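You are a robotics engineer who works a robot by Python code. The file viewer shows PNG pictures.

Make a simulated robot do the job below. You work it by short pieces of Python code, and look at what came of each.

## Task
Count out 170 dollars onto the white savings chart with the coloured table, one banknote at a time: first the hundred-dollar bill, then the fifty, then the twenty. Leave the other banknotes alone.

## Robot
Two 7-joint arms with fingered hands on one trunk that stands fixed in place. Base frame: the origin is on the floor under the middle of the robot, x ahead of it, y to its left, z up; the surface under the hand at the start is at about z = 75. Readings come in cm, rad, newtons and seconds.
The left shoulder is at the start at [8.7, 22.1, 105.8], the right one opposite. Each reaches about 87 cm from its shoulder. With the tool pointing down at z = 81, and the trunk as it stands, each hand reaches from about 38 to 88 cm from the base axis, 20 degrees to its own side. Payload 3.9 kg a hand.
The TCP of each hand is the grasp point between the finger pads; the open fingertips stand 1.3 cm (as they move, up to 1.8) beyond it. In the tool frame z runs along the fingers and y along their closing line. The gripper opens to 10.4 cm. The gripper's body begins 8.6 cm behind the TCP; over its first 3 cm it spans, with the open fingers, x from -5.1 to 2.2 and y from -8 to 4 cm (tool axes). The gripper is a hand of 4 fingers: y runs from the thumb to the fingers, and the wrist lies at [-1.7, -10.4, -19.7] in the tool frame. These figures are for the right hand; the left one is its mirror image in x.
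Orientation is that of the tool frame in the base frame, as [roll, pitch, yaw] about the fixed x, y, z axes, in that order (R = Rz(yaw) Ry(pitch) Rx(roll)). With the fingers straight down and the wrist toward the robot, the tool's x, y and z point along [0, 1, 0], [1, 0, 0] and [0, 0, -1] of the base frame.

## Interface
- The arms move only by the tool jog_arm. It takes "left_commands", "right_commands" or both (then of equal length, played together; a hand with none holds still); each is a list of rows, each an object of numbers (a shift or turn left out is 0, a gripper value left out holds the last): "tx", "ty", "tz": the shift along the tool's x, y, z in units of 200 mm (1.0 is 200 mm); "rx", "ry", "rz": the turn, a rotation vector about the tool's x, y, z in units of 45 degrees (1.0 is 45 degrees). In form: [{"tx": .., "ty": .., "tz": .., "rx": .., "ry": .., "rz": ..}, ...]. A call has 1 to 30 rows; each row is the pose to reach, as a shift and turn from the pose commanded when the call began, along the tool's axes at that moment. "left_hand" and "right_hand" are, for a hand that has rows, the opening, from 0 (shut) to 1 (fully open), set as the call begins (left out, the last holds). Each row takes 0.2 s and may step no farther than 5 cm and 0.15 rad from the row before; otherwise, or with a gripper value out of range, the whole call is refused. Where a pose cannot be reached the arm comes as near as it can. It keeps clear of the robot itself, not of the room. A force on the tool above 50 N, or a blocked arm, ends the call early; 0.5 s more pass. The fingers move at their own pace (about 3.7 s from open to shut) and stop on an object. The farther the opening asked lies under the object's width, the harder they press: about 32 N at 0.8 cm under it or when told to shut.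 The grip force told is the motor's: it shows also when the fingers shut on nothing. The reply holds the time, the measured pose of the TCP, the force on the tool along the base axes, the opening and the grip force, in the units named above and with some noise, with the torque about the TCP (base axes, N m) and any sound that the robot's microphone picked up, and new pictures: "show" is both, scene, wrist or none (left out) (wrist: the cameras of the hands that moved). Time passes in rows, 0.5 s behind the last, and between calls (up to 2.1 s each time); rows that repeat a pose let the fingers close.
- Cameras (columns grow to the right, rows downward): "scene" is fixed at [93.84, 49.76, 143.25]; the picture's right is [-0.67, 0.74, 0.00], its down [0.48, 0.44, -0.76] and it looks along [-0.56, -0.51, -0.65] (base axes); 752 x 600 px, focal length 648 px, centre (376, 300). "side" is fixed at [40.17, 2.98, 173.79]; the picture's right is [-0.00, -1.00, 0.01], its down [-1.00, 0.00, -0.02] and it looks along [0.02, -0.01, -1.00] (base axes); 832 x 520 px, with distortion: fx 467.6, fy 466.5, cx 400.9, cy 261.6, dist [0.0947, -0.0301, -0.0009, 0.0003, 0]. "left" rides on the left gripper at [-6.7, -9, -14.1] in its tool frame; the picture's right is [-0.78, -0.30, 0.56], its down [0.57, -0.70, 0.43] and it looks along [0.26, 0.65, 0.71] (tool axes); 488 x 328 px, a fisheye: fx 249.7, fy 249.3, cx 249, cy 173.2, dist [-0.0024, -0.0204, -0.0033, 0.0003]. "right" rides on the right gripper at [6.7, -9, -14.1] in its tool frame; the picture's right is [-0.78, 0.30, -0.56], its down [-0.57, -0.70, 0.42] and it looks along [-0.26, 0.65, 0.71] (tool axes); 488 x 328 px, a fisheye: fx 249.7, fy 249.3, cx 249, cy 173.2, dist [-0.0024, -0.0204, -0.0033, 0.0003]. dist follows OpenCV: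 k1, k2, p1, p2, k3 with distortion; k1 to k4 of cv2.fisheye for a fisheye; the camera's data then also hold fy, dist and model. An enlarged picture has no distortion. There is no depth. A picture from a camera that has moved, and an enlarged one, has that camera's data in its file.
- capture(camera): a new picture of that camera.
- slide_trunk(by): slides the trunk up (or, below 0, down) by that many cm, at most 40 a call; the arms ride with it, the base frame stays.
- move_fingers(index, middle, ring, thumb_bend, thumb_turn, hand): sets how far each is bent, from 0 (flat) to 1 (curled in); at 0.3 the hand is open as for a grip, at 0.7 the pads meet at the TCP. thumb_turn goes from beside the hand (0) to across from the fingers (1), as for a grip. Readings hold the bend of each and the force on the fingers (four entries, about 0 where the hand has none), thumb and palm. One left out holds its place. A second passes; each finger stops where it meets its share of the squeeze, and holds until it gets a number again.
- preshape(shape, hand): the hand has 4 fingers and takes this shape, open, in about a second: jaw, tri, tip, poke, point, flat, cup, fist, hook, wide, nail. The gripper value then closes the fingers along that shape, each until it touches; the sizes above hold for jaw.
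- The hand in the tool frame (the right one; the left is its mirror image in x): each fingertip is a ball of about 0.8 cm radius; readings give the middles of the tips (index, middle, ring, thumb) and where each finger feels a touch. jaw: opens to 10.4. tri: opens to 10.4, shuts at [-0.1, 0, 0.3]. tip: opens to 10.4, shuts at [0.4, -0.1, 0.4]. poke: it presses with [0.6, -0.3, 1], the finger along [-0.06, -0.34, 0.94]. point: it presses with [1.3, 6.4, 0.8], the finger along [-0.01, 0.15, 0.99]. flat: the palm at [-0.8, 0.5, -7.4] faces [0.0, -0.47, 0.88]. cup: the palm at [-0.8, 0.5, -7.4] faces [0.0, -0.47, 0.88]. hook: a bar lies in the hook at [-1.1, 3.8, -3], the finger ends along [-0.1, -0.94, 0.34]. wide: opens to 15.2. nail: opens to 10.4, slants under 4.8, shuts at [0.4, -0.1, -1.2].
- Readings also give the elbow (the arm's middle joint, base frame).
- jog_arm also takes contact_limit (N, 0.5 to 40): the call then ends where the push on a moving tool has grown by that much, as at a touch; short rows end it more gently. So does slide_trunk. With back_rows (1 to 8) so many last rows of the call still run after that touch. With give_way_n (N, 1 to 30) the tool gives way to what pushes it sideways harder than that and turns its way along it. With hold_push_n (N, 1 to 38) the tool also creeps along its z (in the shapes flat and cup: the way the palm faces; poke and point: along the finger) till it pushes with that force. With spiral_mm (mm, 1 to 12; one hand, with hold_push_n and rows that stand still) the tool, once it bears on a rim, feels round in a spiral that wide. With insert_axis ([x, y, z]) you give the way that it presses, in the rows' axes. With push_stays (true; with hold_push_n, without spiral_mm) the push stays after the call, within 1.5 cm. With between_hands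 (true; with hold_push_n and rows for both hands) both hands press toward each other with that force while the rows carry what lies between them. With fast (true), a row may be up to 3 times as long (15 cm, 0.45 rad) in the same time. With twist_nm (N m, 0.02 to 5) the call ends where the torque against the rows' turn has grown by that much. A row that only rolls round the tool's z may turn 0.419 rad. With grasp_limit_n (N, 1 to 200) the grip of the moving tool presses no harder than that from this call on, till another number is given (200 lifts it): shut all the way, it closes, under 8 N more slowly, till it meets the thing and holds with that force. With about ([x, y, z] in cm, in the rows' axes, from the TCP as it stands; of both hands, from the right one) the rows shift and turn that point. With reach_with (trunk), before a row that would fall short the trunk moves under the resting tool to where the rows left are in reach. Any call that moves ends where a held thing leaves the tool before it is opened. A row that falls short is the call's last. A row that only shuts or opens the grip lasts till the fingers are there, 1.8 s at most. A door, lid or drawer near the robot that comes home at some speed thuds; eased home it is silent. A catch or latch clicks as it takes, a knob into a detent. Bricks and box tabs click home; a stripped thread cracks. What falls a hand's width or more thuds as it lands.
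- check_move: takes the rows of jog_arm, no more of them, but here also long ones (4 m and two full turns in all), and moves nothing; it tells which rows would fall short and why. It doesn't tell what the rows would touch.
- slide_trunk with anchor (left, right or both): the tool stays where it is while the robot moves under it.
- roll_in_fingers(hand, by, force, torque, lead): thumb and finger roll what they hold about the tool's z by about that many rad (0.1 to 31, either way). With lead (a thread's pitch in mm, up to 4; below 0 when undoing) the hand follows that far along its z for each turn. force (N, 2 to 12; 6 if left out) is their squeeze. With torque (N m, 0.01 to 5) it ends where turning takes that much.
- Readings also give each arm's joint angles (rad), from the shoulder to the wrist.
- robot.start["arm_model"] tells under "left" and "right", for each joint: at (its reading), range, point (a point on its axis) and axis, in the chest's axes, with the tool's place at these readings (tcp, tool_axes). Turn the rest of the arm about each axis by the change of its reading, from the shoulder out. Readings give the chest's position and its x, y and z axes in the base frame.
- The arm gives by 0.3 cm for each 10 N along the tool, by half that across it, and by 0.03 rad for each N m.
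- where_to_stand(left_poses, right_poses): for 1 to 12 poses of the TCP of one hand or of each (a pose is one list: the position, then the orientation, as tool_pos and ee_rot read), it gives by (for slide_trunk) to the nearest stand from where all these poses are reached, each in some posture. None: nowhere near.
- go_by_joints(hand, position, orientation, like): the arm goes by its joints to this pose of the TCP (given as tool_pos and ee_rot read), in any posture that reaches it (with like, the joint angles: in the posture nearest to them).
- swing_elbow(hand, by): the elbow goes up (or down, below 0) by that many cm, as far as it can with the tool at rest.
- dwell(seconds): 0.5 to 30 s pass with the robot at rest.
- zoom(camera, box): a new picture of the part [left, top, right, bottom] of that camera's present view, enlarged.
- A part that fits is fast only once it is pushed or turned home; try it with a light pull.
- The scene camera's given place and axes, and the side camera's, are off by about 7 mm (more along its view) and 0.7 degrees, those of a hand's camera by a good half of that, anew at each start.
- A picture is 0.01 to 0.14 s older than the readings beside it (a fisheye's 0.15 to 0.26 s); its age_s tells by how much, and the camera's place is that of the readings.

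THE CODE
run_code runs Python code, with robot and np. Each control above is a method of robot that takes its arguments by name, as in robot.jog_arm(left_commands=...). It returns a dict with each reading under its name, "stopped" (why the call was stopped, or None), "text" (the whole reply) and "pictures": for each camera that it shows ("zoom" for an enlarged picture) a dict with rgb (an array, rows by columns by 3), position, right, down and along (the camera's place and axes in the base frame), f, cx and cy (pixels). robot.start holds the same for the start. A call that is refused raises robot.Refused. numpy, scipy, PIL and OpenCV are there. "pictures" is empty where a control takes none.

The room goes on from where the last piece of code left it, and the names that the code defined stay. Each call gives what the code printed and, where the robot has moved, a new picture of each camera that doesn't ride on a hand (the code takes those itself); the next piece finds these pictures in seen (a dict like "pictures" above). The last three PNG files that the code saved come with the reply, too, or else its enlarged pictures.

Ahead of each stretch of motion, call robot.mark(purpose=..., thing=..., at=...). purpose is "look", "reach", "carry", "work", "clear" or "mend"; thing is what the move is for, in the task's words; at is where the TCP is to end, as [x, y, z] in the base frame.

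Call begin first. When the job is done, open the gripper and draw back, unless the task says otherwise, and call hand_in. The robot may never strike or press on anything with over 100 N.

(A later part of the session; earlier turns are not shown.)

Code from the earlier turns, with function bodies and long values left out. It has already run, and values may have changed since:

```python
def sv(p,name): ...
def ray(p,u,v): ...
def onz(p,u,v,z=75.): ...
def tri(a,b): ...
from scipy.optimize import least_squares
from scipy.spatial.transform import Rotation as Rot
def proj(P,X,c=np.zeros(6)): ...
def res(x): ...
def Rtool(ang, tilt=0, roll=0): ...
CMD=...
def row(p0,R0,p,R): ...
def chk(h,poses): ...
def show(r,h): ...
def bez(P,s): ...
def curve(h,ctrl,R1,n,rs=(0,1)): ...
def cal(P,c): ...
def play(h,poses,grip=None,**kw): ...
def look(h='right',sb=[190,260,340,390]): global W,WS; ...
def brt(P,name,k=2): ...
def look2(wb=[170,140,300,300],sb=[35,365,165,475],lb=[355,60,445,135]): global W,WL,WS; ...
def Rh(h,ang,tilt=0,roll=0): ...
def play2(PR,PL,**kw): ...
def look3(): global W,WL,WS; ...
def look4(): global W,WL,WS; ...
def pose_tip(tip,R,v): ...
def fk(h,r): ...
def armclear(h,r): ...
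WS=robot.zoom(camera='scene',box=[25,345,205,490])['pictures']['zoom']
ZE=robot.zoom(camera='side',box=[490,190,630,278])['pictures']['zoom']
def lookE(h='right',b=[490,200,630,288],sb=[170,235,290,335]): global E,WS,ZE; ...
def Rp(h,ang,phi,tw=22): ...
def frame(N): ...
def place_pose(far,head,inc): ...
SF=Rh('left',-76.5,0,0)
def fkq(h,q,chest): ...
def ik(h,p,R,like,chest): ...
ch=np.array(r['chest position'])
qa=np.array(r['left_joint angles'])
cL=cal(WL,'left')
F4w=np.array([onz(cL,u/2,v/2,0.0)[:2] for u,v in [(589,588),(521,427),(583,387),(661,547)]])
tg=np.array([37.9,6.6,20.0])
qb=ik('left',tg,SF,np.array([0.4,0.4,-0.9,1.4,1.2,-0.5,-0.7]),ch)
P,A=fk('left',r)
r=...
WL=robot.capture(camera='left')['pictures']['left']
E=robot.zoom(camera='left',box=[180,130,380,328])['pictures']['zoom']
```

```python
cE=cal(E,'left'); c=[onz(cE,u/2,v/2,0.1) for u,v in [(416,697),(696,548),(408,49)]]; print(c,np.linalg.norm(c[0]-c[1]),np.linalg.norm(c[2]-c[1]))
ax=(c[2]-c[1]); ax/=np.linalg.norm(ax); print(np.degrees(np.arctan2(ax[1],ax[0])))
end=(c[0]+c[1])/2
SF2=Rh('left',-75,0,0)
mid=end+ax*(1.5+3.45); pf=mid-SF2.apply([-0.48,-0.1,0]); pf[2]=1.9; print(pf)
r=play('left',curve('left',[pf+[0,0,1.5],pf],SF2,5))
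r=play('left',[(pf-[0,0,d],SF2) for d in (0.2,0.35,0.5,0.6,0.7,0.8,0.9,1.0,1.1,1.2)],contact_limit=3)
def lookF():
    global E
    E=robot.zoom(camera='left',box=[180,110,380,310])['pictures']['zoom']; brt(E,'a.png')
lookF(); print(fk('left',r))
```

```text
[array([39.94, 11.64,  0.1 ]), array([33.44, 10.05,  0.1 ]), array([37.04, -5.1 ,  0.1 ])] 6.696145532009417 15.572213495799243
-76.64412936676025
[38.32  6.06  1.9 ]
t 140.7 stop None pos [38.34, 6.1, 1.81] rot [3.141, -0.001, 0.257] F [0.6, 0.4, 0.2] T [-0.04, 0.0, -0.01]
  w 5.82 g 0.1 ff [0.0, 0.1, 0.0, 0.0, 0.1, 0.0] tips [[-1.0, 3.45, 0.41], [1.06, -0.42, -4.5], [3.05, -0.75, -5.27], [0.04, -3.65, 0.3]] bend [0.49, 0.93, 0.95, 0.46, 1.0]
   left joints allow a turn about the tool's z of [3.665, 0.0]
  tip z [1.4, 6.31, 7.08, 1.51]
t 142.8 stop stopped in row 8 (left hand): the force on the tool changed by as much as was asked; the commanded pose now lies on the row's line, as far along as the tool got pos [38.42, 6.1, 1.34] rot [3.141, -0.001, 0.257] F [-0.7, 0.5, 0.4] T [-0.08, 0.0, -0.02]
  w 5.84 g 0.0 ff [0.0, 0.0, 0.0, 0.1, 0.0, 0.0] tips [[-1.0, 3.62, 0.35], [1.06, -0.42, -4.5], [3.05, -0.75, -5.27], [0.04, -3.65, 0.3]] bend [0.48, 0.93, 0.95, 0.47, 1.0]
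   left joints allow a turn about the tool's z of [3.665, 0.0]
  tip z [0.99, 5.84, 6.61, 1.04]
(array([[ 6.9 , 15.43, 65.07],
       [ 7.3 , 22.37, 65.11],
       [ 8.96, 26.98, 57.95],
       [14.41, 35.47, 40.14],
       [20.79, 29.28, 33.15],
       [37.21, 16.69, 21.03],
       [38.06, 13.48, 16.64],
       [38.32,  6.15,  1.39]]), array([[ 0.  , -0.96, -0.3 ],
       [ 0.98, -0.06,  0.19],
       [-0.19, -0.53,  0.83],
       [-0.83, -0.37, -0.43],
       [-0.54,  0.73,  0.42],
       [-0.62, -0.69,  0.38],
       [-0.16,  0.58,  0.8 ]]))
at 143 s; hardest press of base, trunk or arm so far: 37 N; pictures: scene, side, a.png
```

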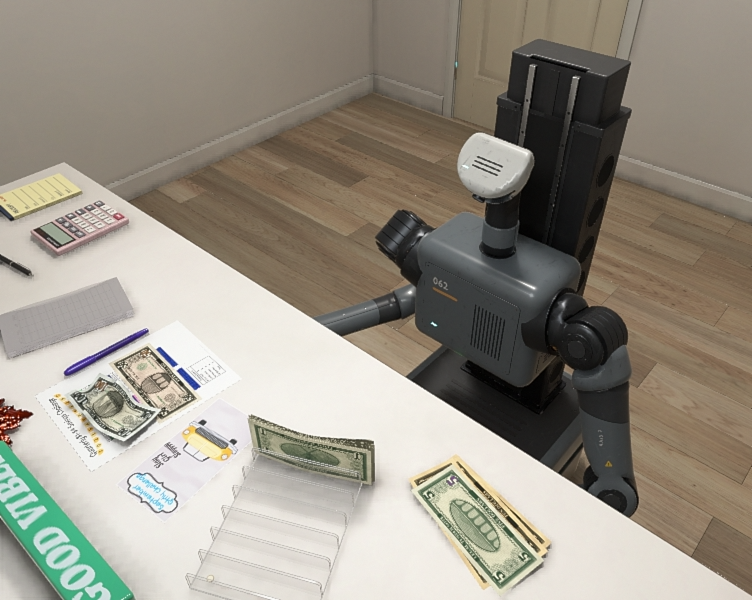

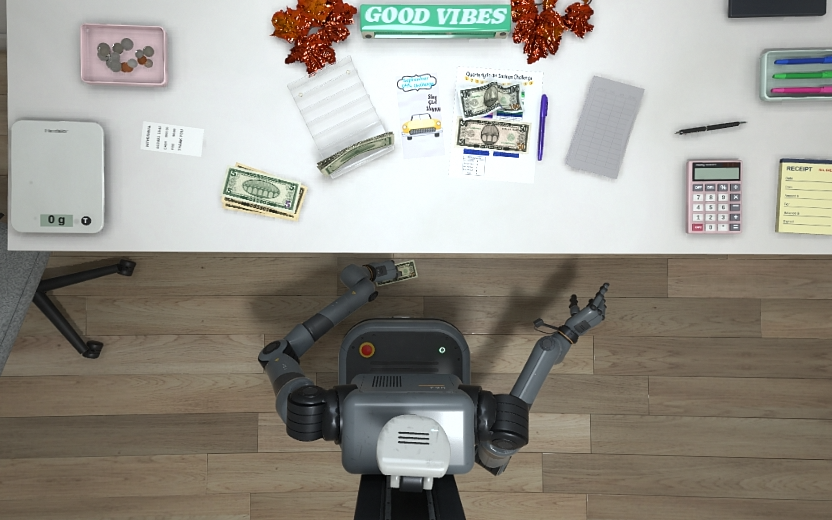

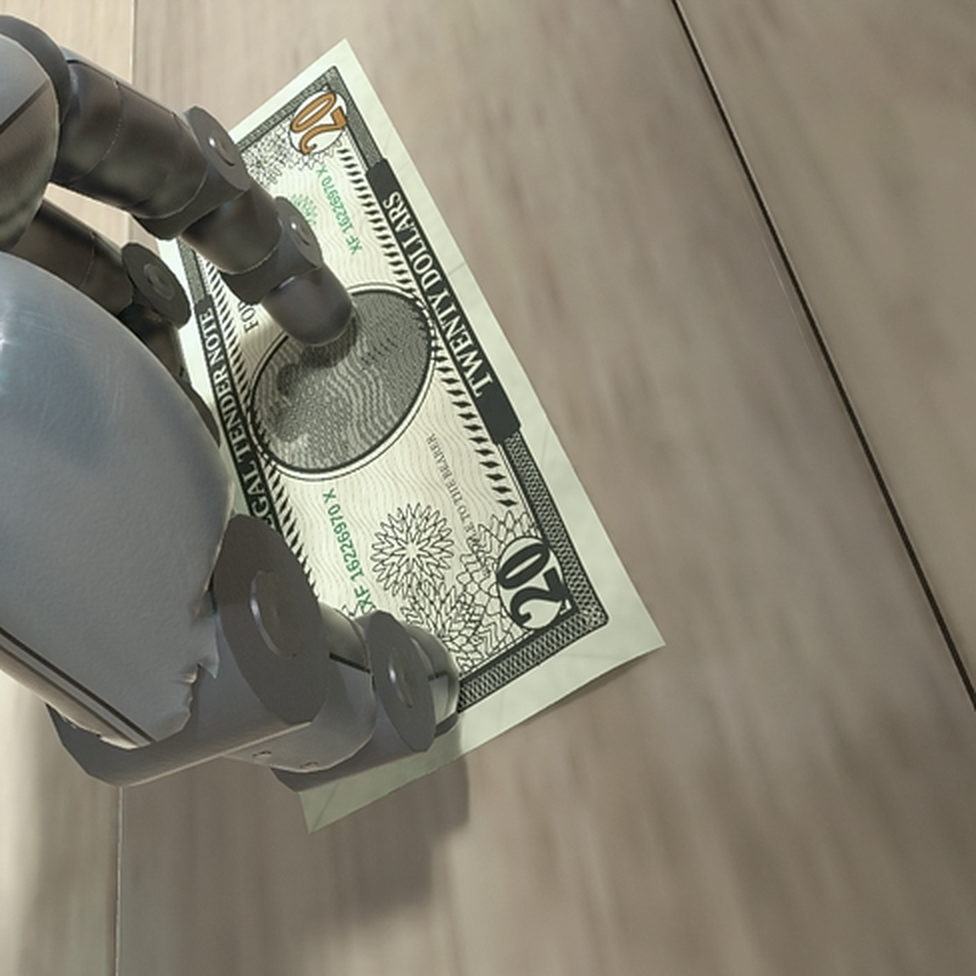

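```python
q0,S0=CMD['left']
r=play('left',[(q0-[0,0,0.08],S0)]*3,hold_push_n=4)
r=play('left',[CMD['left']]*5,grip=0.28,hold_push_n=4)
lookF()
```

```text
t 145.7 stop None pos [38.34, 6.06, 1.31] rot [3.141, 0.001, 0.261] F [-0.6, 0.7, 5.5] T [-0.22, 0.02, -0.05]
  w 5.76 g 0.0 ff [1.5, 0.0, 0.1, 0.0, 0.1, 0.1] tips [[-0.98, 3.37, 0.38], [1.06, -0.42, -4.5], [3.05, -0.75, -5.27], [0.04, -3.65, 0.3]] bend [0.49, 0.93, 0.95, 0.47, 1.0]
   left_mean force [-0.78, 0.71, 5.51]
   left_touch [[-1.52, 3.73, 1.29], None, None, None]
   left joints allow a turn about the tool's z of [3.665, 0.0]
  centre of push (tool x,y) -1.384026299644051 3.769721924647086
  tip z [0.93, 5.81, 6.58, 1.01]
t 147.9 stop None pos [38.36, 5.79, 1.01] rot [3.141, -0.001, 0.261] F [0.5, -0.6, 3.9] T [0.01, 0.02, 0.02]
  w 1.28 g 1.0 ff [0.0, 0.0, 0.0, 0.0, 2.0, 0.0] tips [[-0.67, 0.55, 0.21], [1.04, -0.39, -5.27], [2.91, -0.55, -6.03], [-0.12, -1.25, 0.14]] bend [0.71, 0.98, 0.99, 0.64, 1.0]
   left_mean force [0.05, -0.32, 3.06]
   left_touch [None, None, None, [-0.39, -1.51, 1.16]]
   left joints allow a turn about the tool's z of [3.491, 0.0]
  centre of push (tool x,y) -0.4290655061067969 -0.3806438770033657
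  tip z [0.8, 6.28, 7.04, 0.87]
at 148 s; hardest press of base, trunk or arm so far: 37 N; pictures: scene, side, a.png
```

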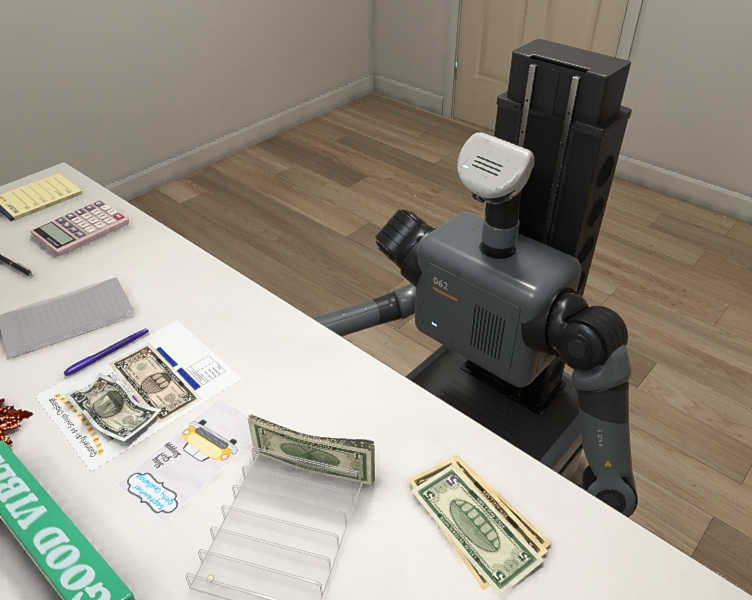

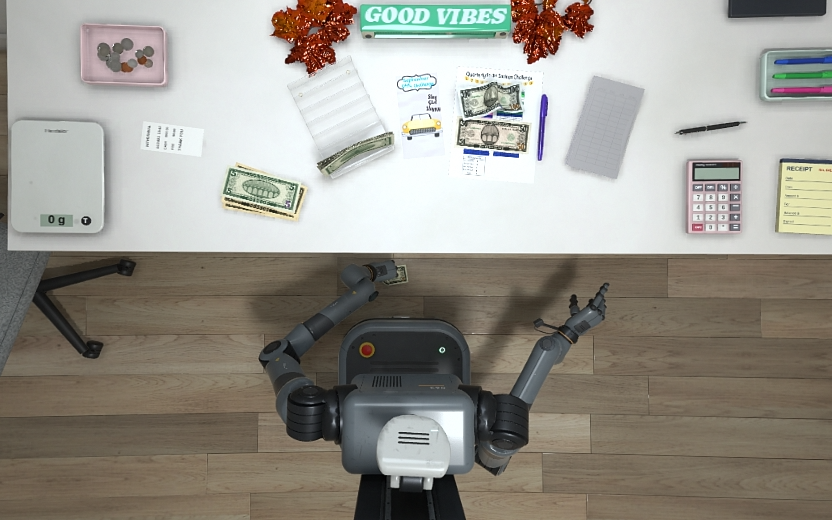

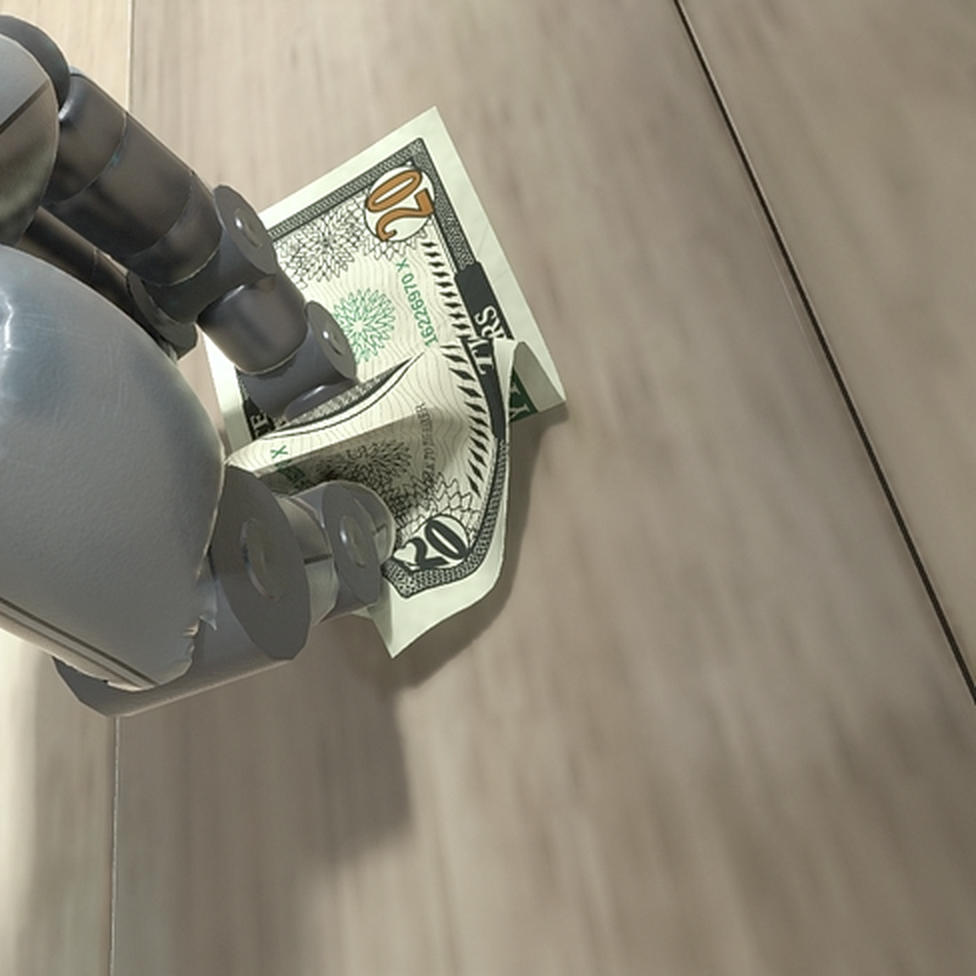

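```python
q0,S0=CMD['left']
r=play('left',[(q0+[0,0,0.08],S0)]*3,grip=0,grasp_limit_n=5)
r=play('left',curve('left',[q0+[0,0,9]],S0,7))
lookF()
```

```text
t 151.2 stop None pos [38.35, 5.95, 1.24] rot [-3.14, 0.0, 0.261] F [-0.2, 0.9, 5.3] T [0.04, 0.04, -0.01]
  w 0.56 g 4.4 ff [0.1, 0.0, 0.0, 0.0, 3.5, 0.0] tips [[-0.75, 0.32, 0.27], [1.05, -0.34, -5.56], [2.99, -0.65, -6.22], [0.07, -1.2, 0.21]] bend [0.71, 0.99, 1.0, 0.66, 1.0]
   left_mean force [-1.15, 0.73, 5.76]
   left_touch [None, None, None, [-0.39, -1.5, 1.2]]
   left joints allow a turn about the tool's z of [3.491, 0.0]
  centre of push (tool x,y) -0.5342516072715697 -0.9241658318745636
  tip z [0.97, 6.8, 7.46, 1.03]
t 153.2 stop None pos [38.25, 6.06, 9.92] rot [3.141, 0.0, 0.261] F [0.5, -0.5, 0.6] T [-0.02, 0.0, -0.01]
  w 0.53 g 5.0 ff [0.0, 0.1, 0.0, 0.1, 0.1, 0.0] tips [[-0.75, 0.32, 0.27], [1.05, -0.34, -5.56], [2.94, -0.47, -6.3], [0.07, -1.2, 0.21]] bend [0.71, 1.0, 1.0, 0.66, 1.0]
   left joints allow a turn about the tool's z of [4.189, -0.873]
  tip z [9.65, 15.48, 16.22, 9.71]
at 154 s; hardest press of base, trunk or arm so far: 37 N; pictures: scene, side, a.png
```

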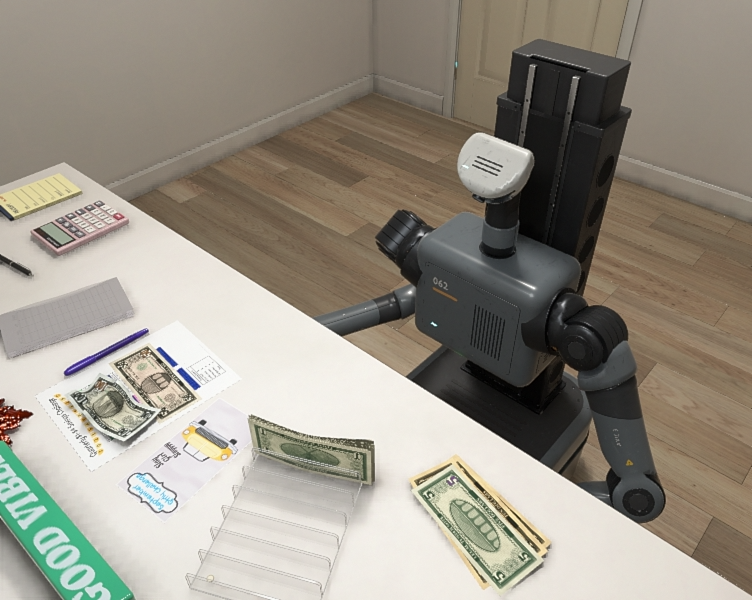

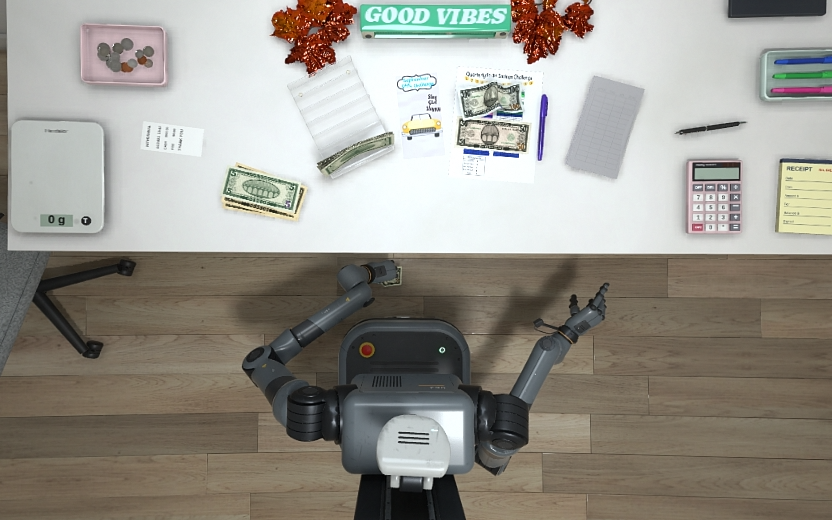

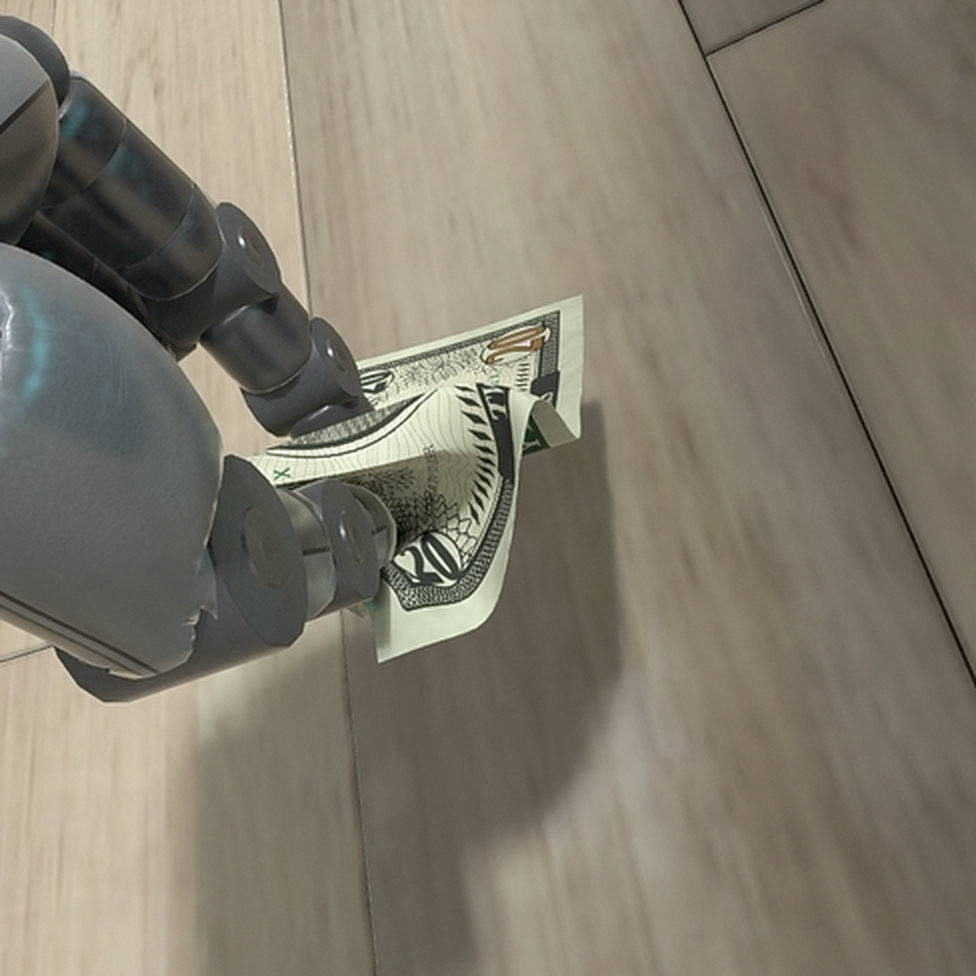

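```python
q0,S0=CMD['left']
SC=Rh('left',-80,0,0)
ps=curve('left',[[38.3,5,20],[37.5,2,25],[33.5,-1,26.5]],SC,10)
for p,R in ps: print(p,'cam',p+R.apply([-6.7,-9,-14.1]))
t=chk('left',ps)['text']
if t.startswith('every row'):
    robot.mark(purpose='mend',thing='twenty-dollar bill',at=[33.5,-1,66.5])
    r=play('left',ps); P,A=fk('left',r); print(P[3:],A[5],r['left_joint angles'])
    lookF()
    ZB=robot.zoom(camera='side',box=[230,230,440,362])['pictures']['zoom']; sv(ZB,'b.png')
    for X in ([43.4,10,46],[43.4,0,26]): print(X,proj(cal(ZB,'side'),X))
```

```text
[38.31  5.85 11.67] cam [29.55 12.85 25.77]
[38.26  5.47 14.03] cam [29.54 12.54 28.13]
[38.12  4.91 16.63] cam [29.47 12.06 30.73]
[37.85  4.16 19.17] cam [29.28 11.4  33.27]
[37.4   3.26 21.42] cam [28.91 10.59 35.52]
[36.77  2.26 23.27] cam [28.36  9.69 37.37]
[35.97  1.25 24.66] cam [27.64  8.77 38.76]
[35.07  0.32 25.6 ] cam [26.81  7.91 39.7 ]
[34.19 -0.46 26.19] cam [25.99  7.2  40.29]
[33.5 -1.  26.5] cam [25.34  6.7  40.6 ]
left every row is in reach
left fingertips at the last pose, as now bent (base frame): [[32.9, -1.4, 26.3], [34.5, -0.5, 32.1], [36.4, 0.0, 32.9], [33.3, 0.2, 26.4]]
t 157.9 stop None pos [33.39, -1.13, 26.56] rot [3.139, -0.001, 0.18] F [2.1, 0.5, 0.1] T [0.0, 0.02, 0.0]
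  w 0.53 g 4.6 ff [0.0, 0.0, 0.0, 0.0, 0.1, 0.0] tips [[-0.75, 0.32, 0.27], [1.05, -0.34, -5.56], [2.94, -0.47, -6.3], [0.07, -1.2, 0.21]] bend [0.71, 1.0, 1.0, 0.66, 1.0]
   left joints allow a turn about the tool's z of [3.84, -1.92]
  tip z [26.29, 32.12, 32.86, 26.35]
[[14.94 39.46 42.86]
 [20.06 29.39 42.46]
 [33.18  9.67 46.23]
 [33.77  6.42 41.83]
 [33.41 -0.88 26.57]] [-0.95 -0.3   0.09] [0.22, 0.728, -0.979, 2.328, 0.677, -1.121, -0.161]
[43.4, 10, 46] [547.88 105.33]
[43.4, 0, 26] [687.11 112.49]
at 159 s; hardest press of base, trunk or arm so far: 37 N; pictures: scene, side, a.png, b.png
```

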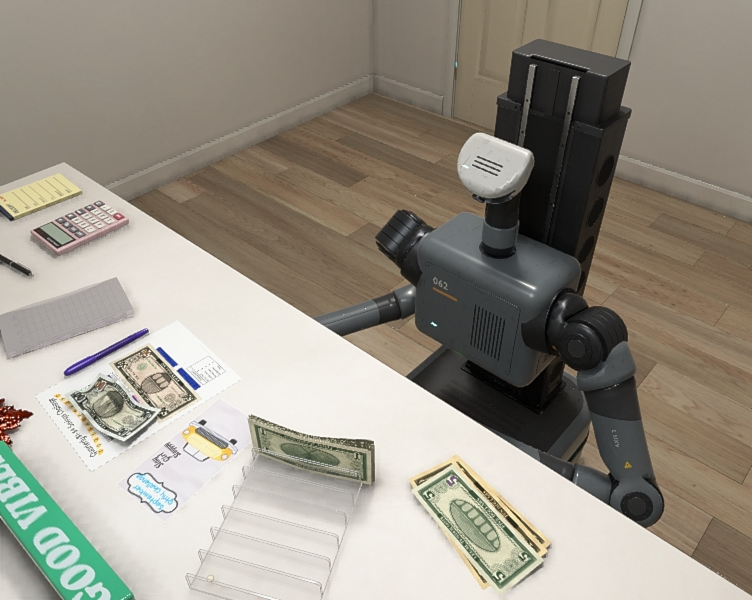

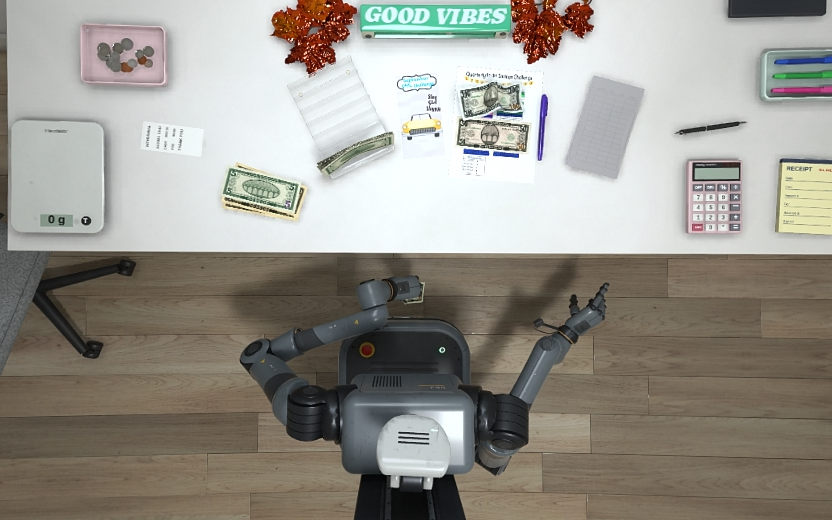

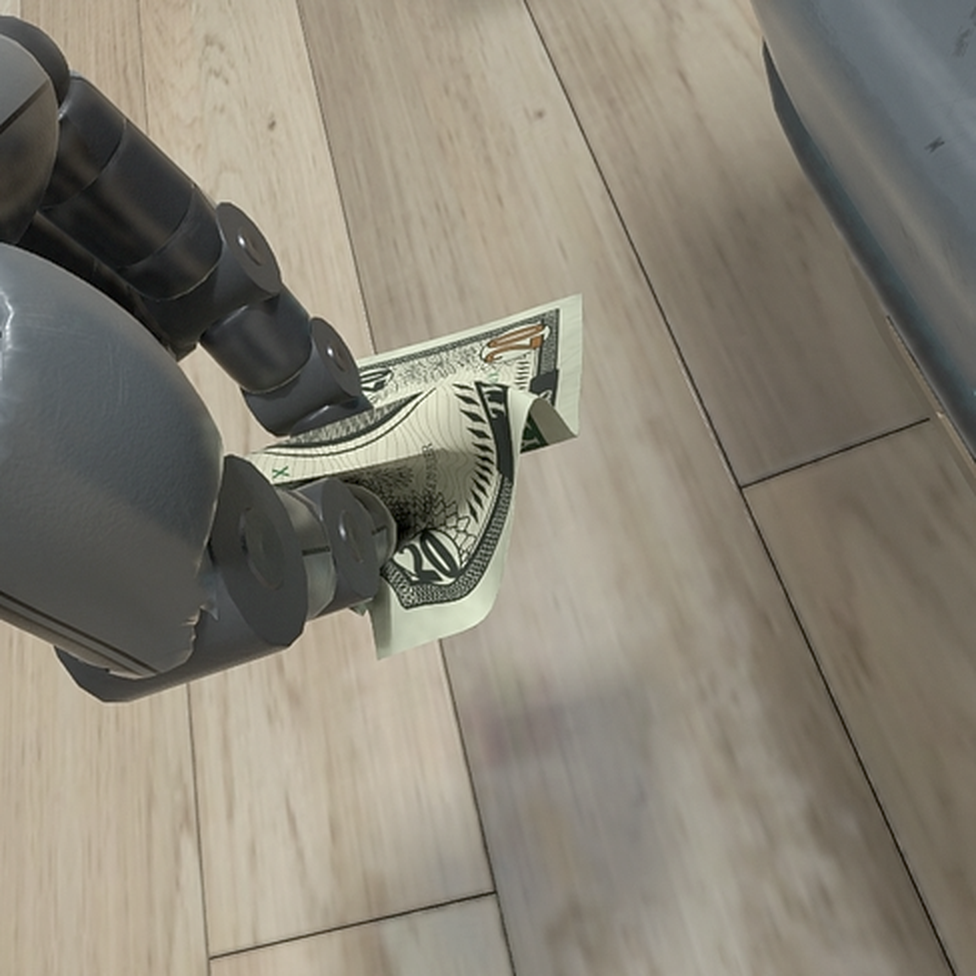

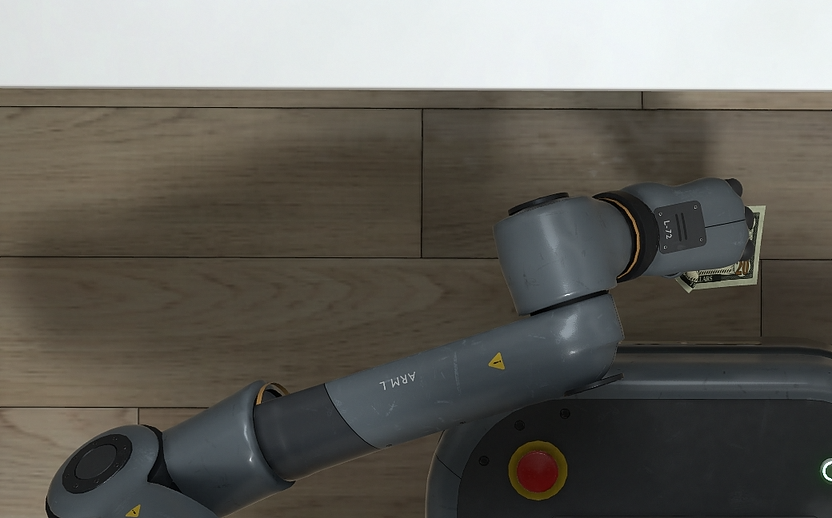

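```python
r=robot.slide_trunk(by=40); show(r,'left'); print(r['chest position'],r['right_tool_pos'])
for h in CMD: CMD[h]=(CMD[h][0]+[0,0,40],CMD[h][1])
SP=Rh('left',-88,0,0)
ps=curve('left',[[34,-8,82],[33,-14,92],[46,-14,88],[62,-15,84.5]],SP,22)
for p,R in ps: print(p)
chk('left',ps+[(np.array([63.5,-14,76.6]),Rh('left',-94,0,0))])
lookF()
```

```text
t 166.1 stop None pos [33.45, -1.09, 66.51] rot [3.139, -0.001, 0.178] F [1.1, 0.1, -0.2] T [0.03, -0.03, -0.01]
  w 0.53 g 5.1 ff [0.1, 0.0, 0.0, 0.0, 0.0, 0.0] tips [[-0.75, 0.32, 0.27], [1.05, -0.34, -5.56], [2.94, -0.47, -6.3], [0.07, -1.2, 0.21]] bend [0.71, 1.0, 1.0, 0.66, 1.0]
[-0.03, -0.11, 104.93] [32.78, -57.92, 65.86]
[33.54 -1.66 67.95]
[33.59 -2.48 69.73]
[33.65 -3.44 71.75]
[33.74 -4.49 73.92]
[33.88 -5.61 76.16]
[34.12 -6.76 78.37]
[34.51 -7.89 80.47]
[35.08 -8.99 82.38]
[ 35.89 -10.01  84.04]
[ 36.97 -10.94  85.4 ]
[ 38.34 -11.75  86.44]
[ 40.01 -12.44  87.14]
[ 41.96 -13.02  87.53]
[ 44.15 -13.48  87.63]
[ 46.53 -13.84  87.5 ]
[ 49.04 -14.12  87.19]
[ 51.58 -14.35  86.75]
[ 54.09 -14.52  86.25]
[ 56.46 -14.67  85.73]
[ 58.62 -14.8   85.25]
[ 60.49 -14.91  84.83]
[ 62.  -15.   84.5]
left every row is in reach
left fingertips at the last pose, as now bent (base frame): [[62.8, -14.3, 76.3], [64.7, -13.8, 82.1], [66.6, -13.7, 82.9], [63.6, -12.8, 76.4]]
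at 166 s; hardest press of base, trunk or arm so far: 37 N; pictures: scene, side, a.png
```

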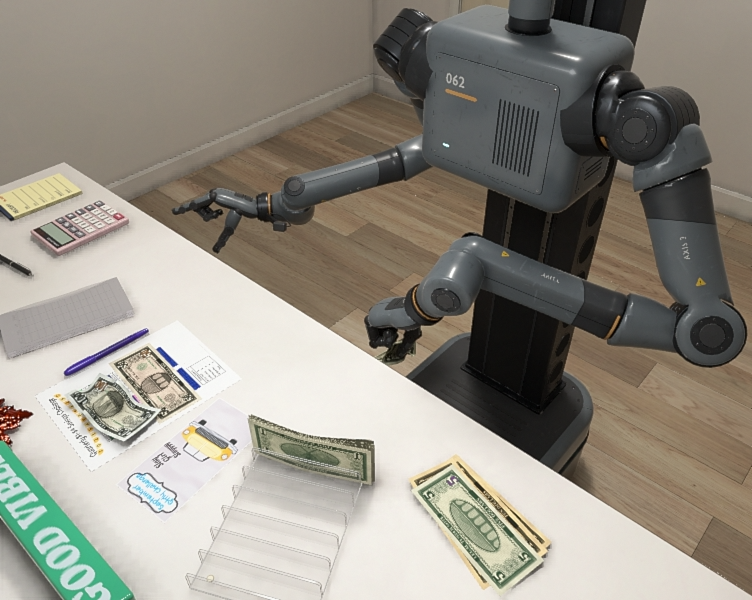

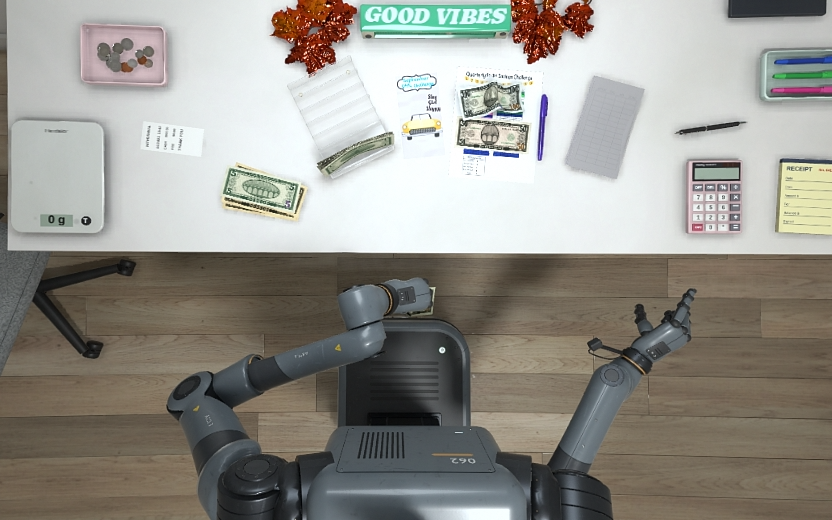

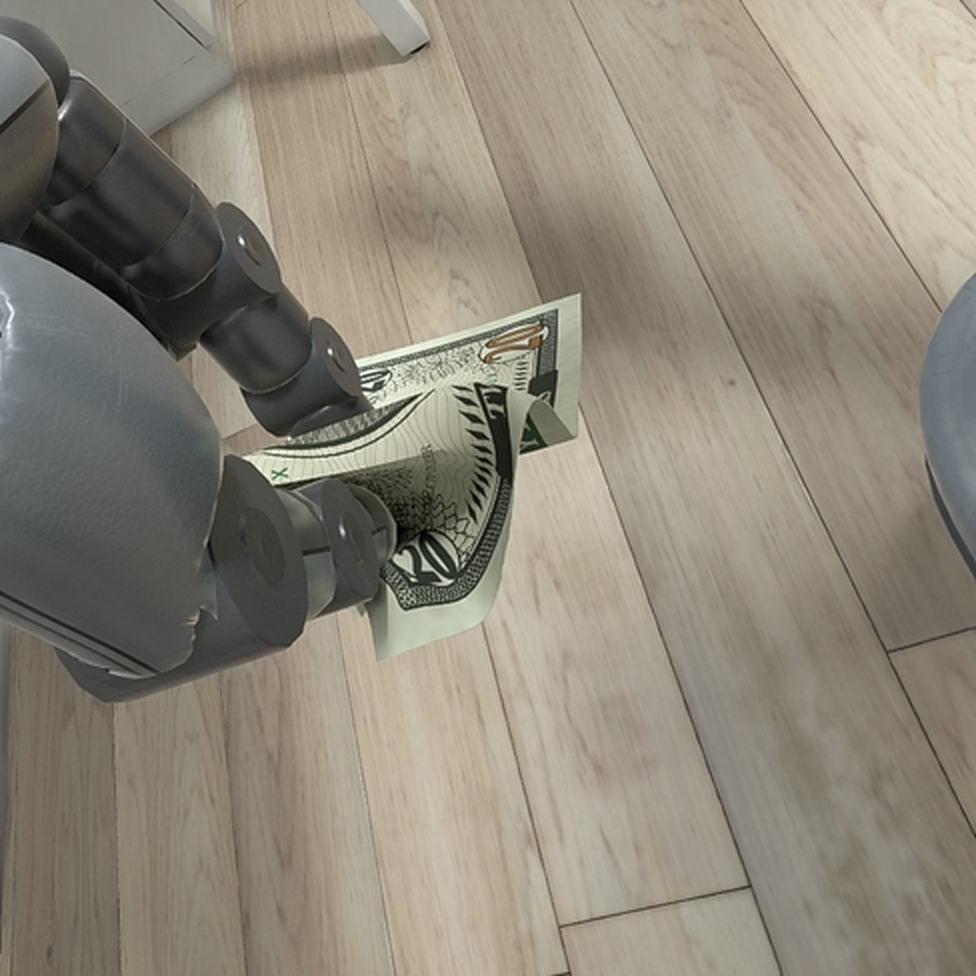

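```python
robot.mark(purpose='carry',thing='twenty-dollar bill',at=[63.5,-15,76.8])
r=play('left',ps); print(armclear('left',r))
def lookC():
    global E,ZE,WS
    E=robot.zoom(camera='left',box=[170,100,390,320])['pictures']['zoom']; brt(E,'a.png')
    ZE=robot.zoom(camera='side',box=[425,105,565,193])['pictures']['zoom']; sv(ZE,'b.png')
    WS=robot.zoom(camera='scene',box=[100,290,270,430])['pictures']['zoom']; sv(WS,'c.png')
lookC()
```

```text
t 171.2 stop None pos [62.07, -15.05, 84.68] rot [3.14, 0.003, 0.031] F [0.2, -1.0, -0.6] T [0.0, 0.02, 0.01]
  w 0.53 g 5.0 ff [0.0, 0.0, 0.0, 0.0, 0.0, 0.0] tips [[-0.75, 0.32, 0.27], [1.05, -0.34, -5.56], [2.94, -0.47, -6.3], [0.07, -1.2, 0.21]] bend [0.71, 1.0, 1.0, 0.66, 1.0]
   left joints allow a turn about the tool's z of [0.349, -2.269]
  tip z [84.41, 90.24, 90.97, 84.47]
(np.float64(23.05768375266348), array([36.72, 17.8 , 98.78]), array([ 45.22,  10.48, 100.17]), array([ 63.42,  -4.59, 104.26]))
at 172 s; hardest press of base, trunk or arm so far: 37 N; pictures: scene, side, a.png, b.png, c.png
```

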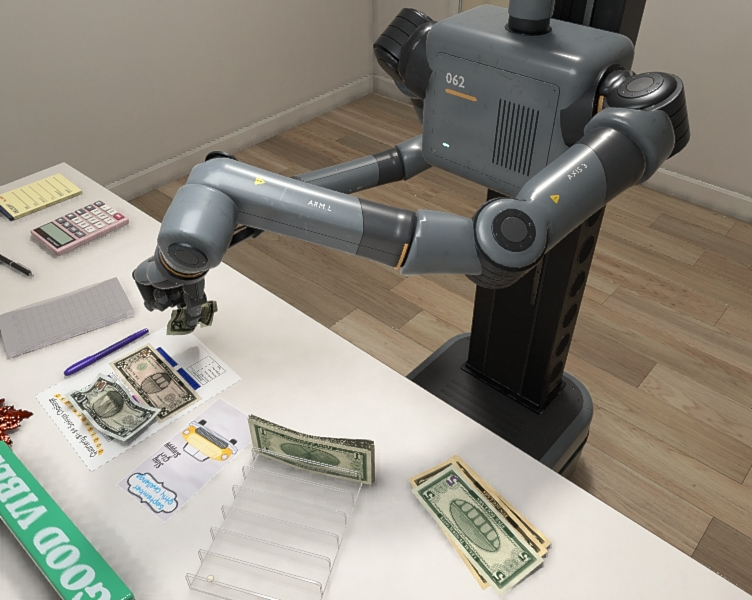

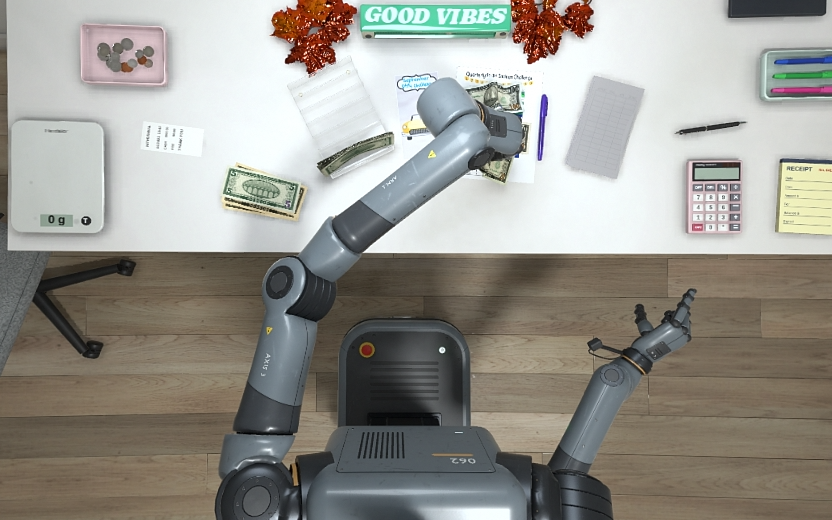

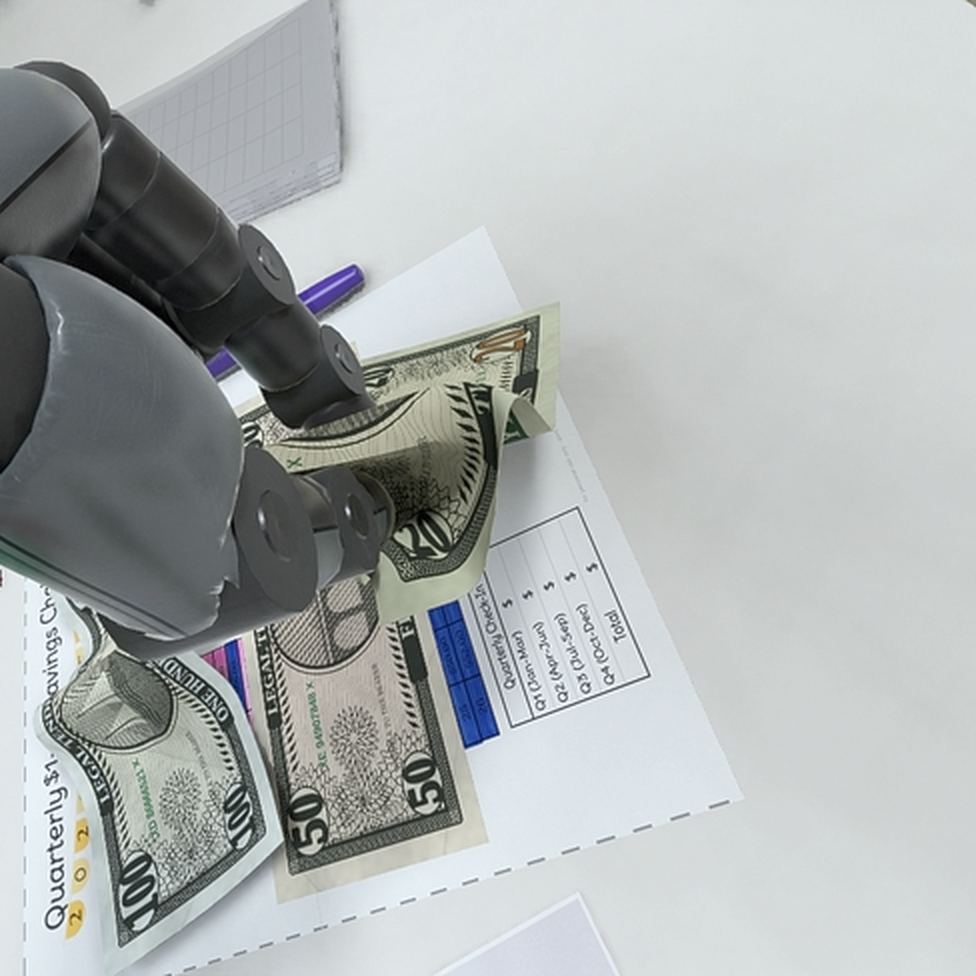

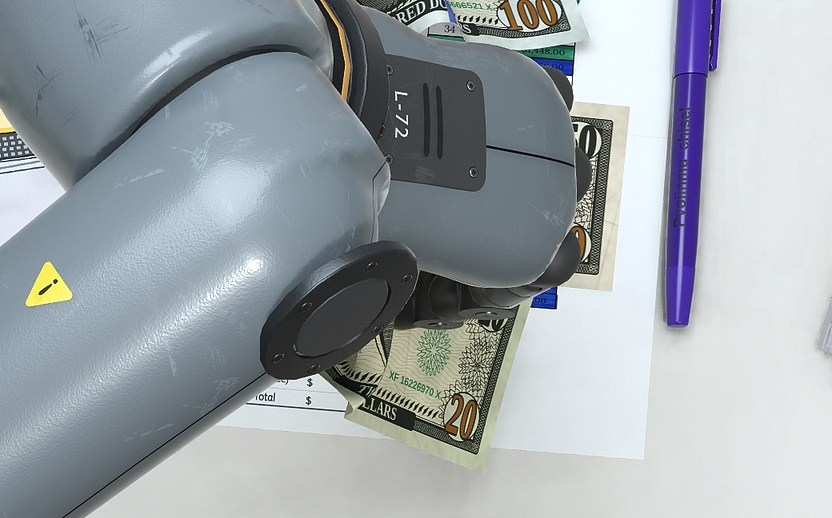

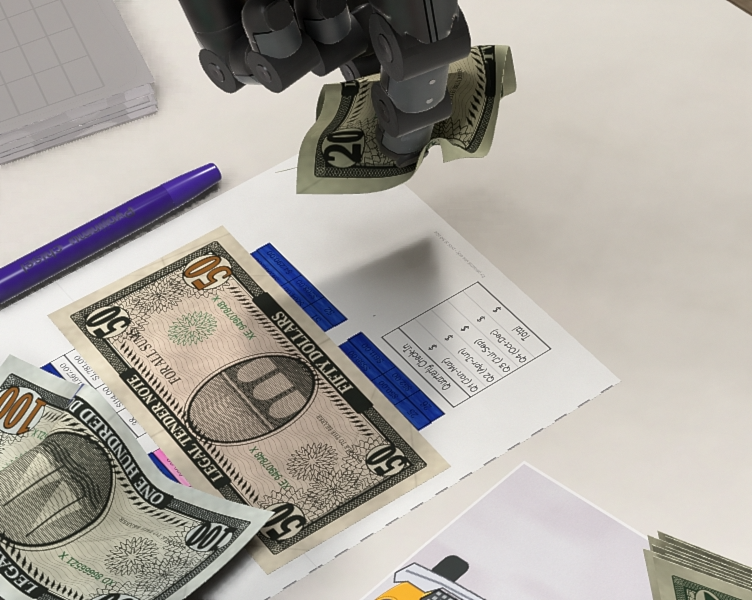

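```python
cE,cZ,cS=cal(E,'left'),cal(ZE,'side'),cal(WS,'scene')
NR=tri(ray(cE,280,150.5),ray(cZ,485,471)); print('NR',NR)
print('valley near',tri(ray(cE,278,214),ray(cZ,345,419)))
print('NL',tri(ray(cE,191,312),ray(cS,443,162)))
print('FL',[onz(cS,297,195,z) for z in (82.5,83.5)])
z=NR[0][2]; print('end edge',onz(cE,181,179,z),onz(cZ,528,302,z))
print('chart',onz(cE,242,113,75),onz(cE,372,399,75))
```

```text
NR (array([ 57.08, -19.12,  78.73]), np.float64(0.06277019239479702))
valley near (array([ 57.81, -13.36,  84.05]), np.float64(0.02553172409014891))
NL (array([ 62.05, -11.42,  84.73]), np.float64(0.07688167503401237))
FL [array([ 64.93, -15.94,  82.5 ]), array([ 65.4 , -14.86,  83.5 ])]
end edge [ 62.92 -21.15  78.73] [ 62.9  -20.58  78.73]
chart [ 58.28 -25.85  75.  ] [59.59 -7.88 75.  ]
at 172 s; hardest press of base, trunk or arm so far: 37 N; pictures: none, as the robot has not moved
```

```python
SP2=Rh('left',-75,0,0)
q0,S0=CMD['left']
w=(S0.inv()*SP2).as_rotvec()
pts=[([62.3,-15.6,84.3],0.2),([62.8,-16.8,83.8],0.55),([63.3,-18.1,82.9],0.85),([63.6,-18.9,81.7],1),([63.6,-18.7,80.6],1),([63.65,-17.8,79.4],1),([63.7,-17.1,78.2],1),([63.7,-16.7,77.3],1),([63.7,-16.6,76.75],1)]
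r=play('left',[(np.array(p,float),S0*Rot.from_rotvec(w*s)) for p,s in pts]); print(armclear('left',r))
lookC()
```

```text
t 176.0 stop None pos [63.73, -16.67, 76.81] rot [-3.139, 0.002, 0.266] F [0.8, -0.2, 0.1] T [0.02, 0.04, 0.0]
  w 0.51 g 5.0 ff [0.0, 0.0, 0.0, 0.1, 0.1, 0.1] tips [[-0.75, 0.32, 0.27], [1.05, -0.34, -5.56], [2.94, -0.47, -6.3], [-0.04, -1.1, 0.23]] bend [0.71, 1.0, 1.0, 0.66, 1.0]
   left joints allow a turn about the tool's z of [0.175, -1.745]
  tip z [76.54, 82.37, 83.11, 76.58]
(np.float64(15.761276706219988), array([35.4 , 16.06, 95.78]), array([43.96,  8.68, 95.3 ]), array([62.65, -6.3 , 96.4 ]))
at 177 s; hardest press of base, trunk or arm so far: 37 N; pictures: scene, side, a.png, b.png, c.png
```

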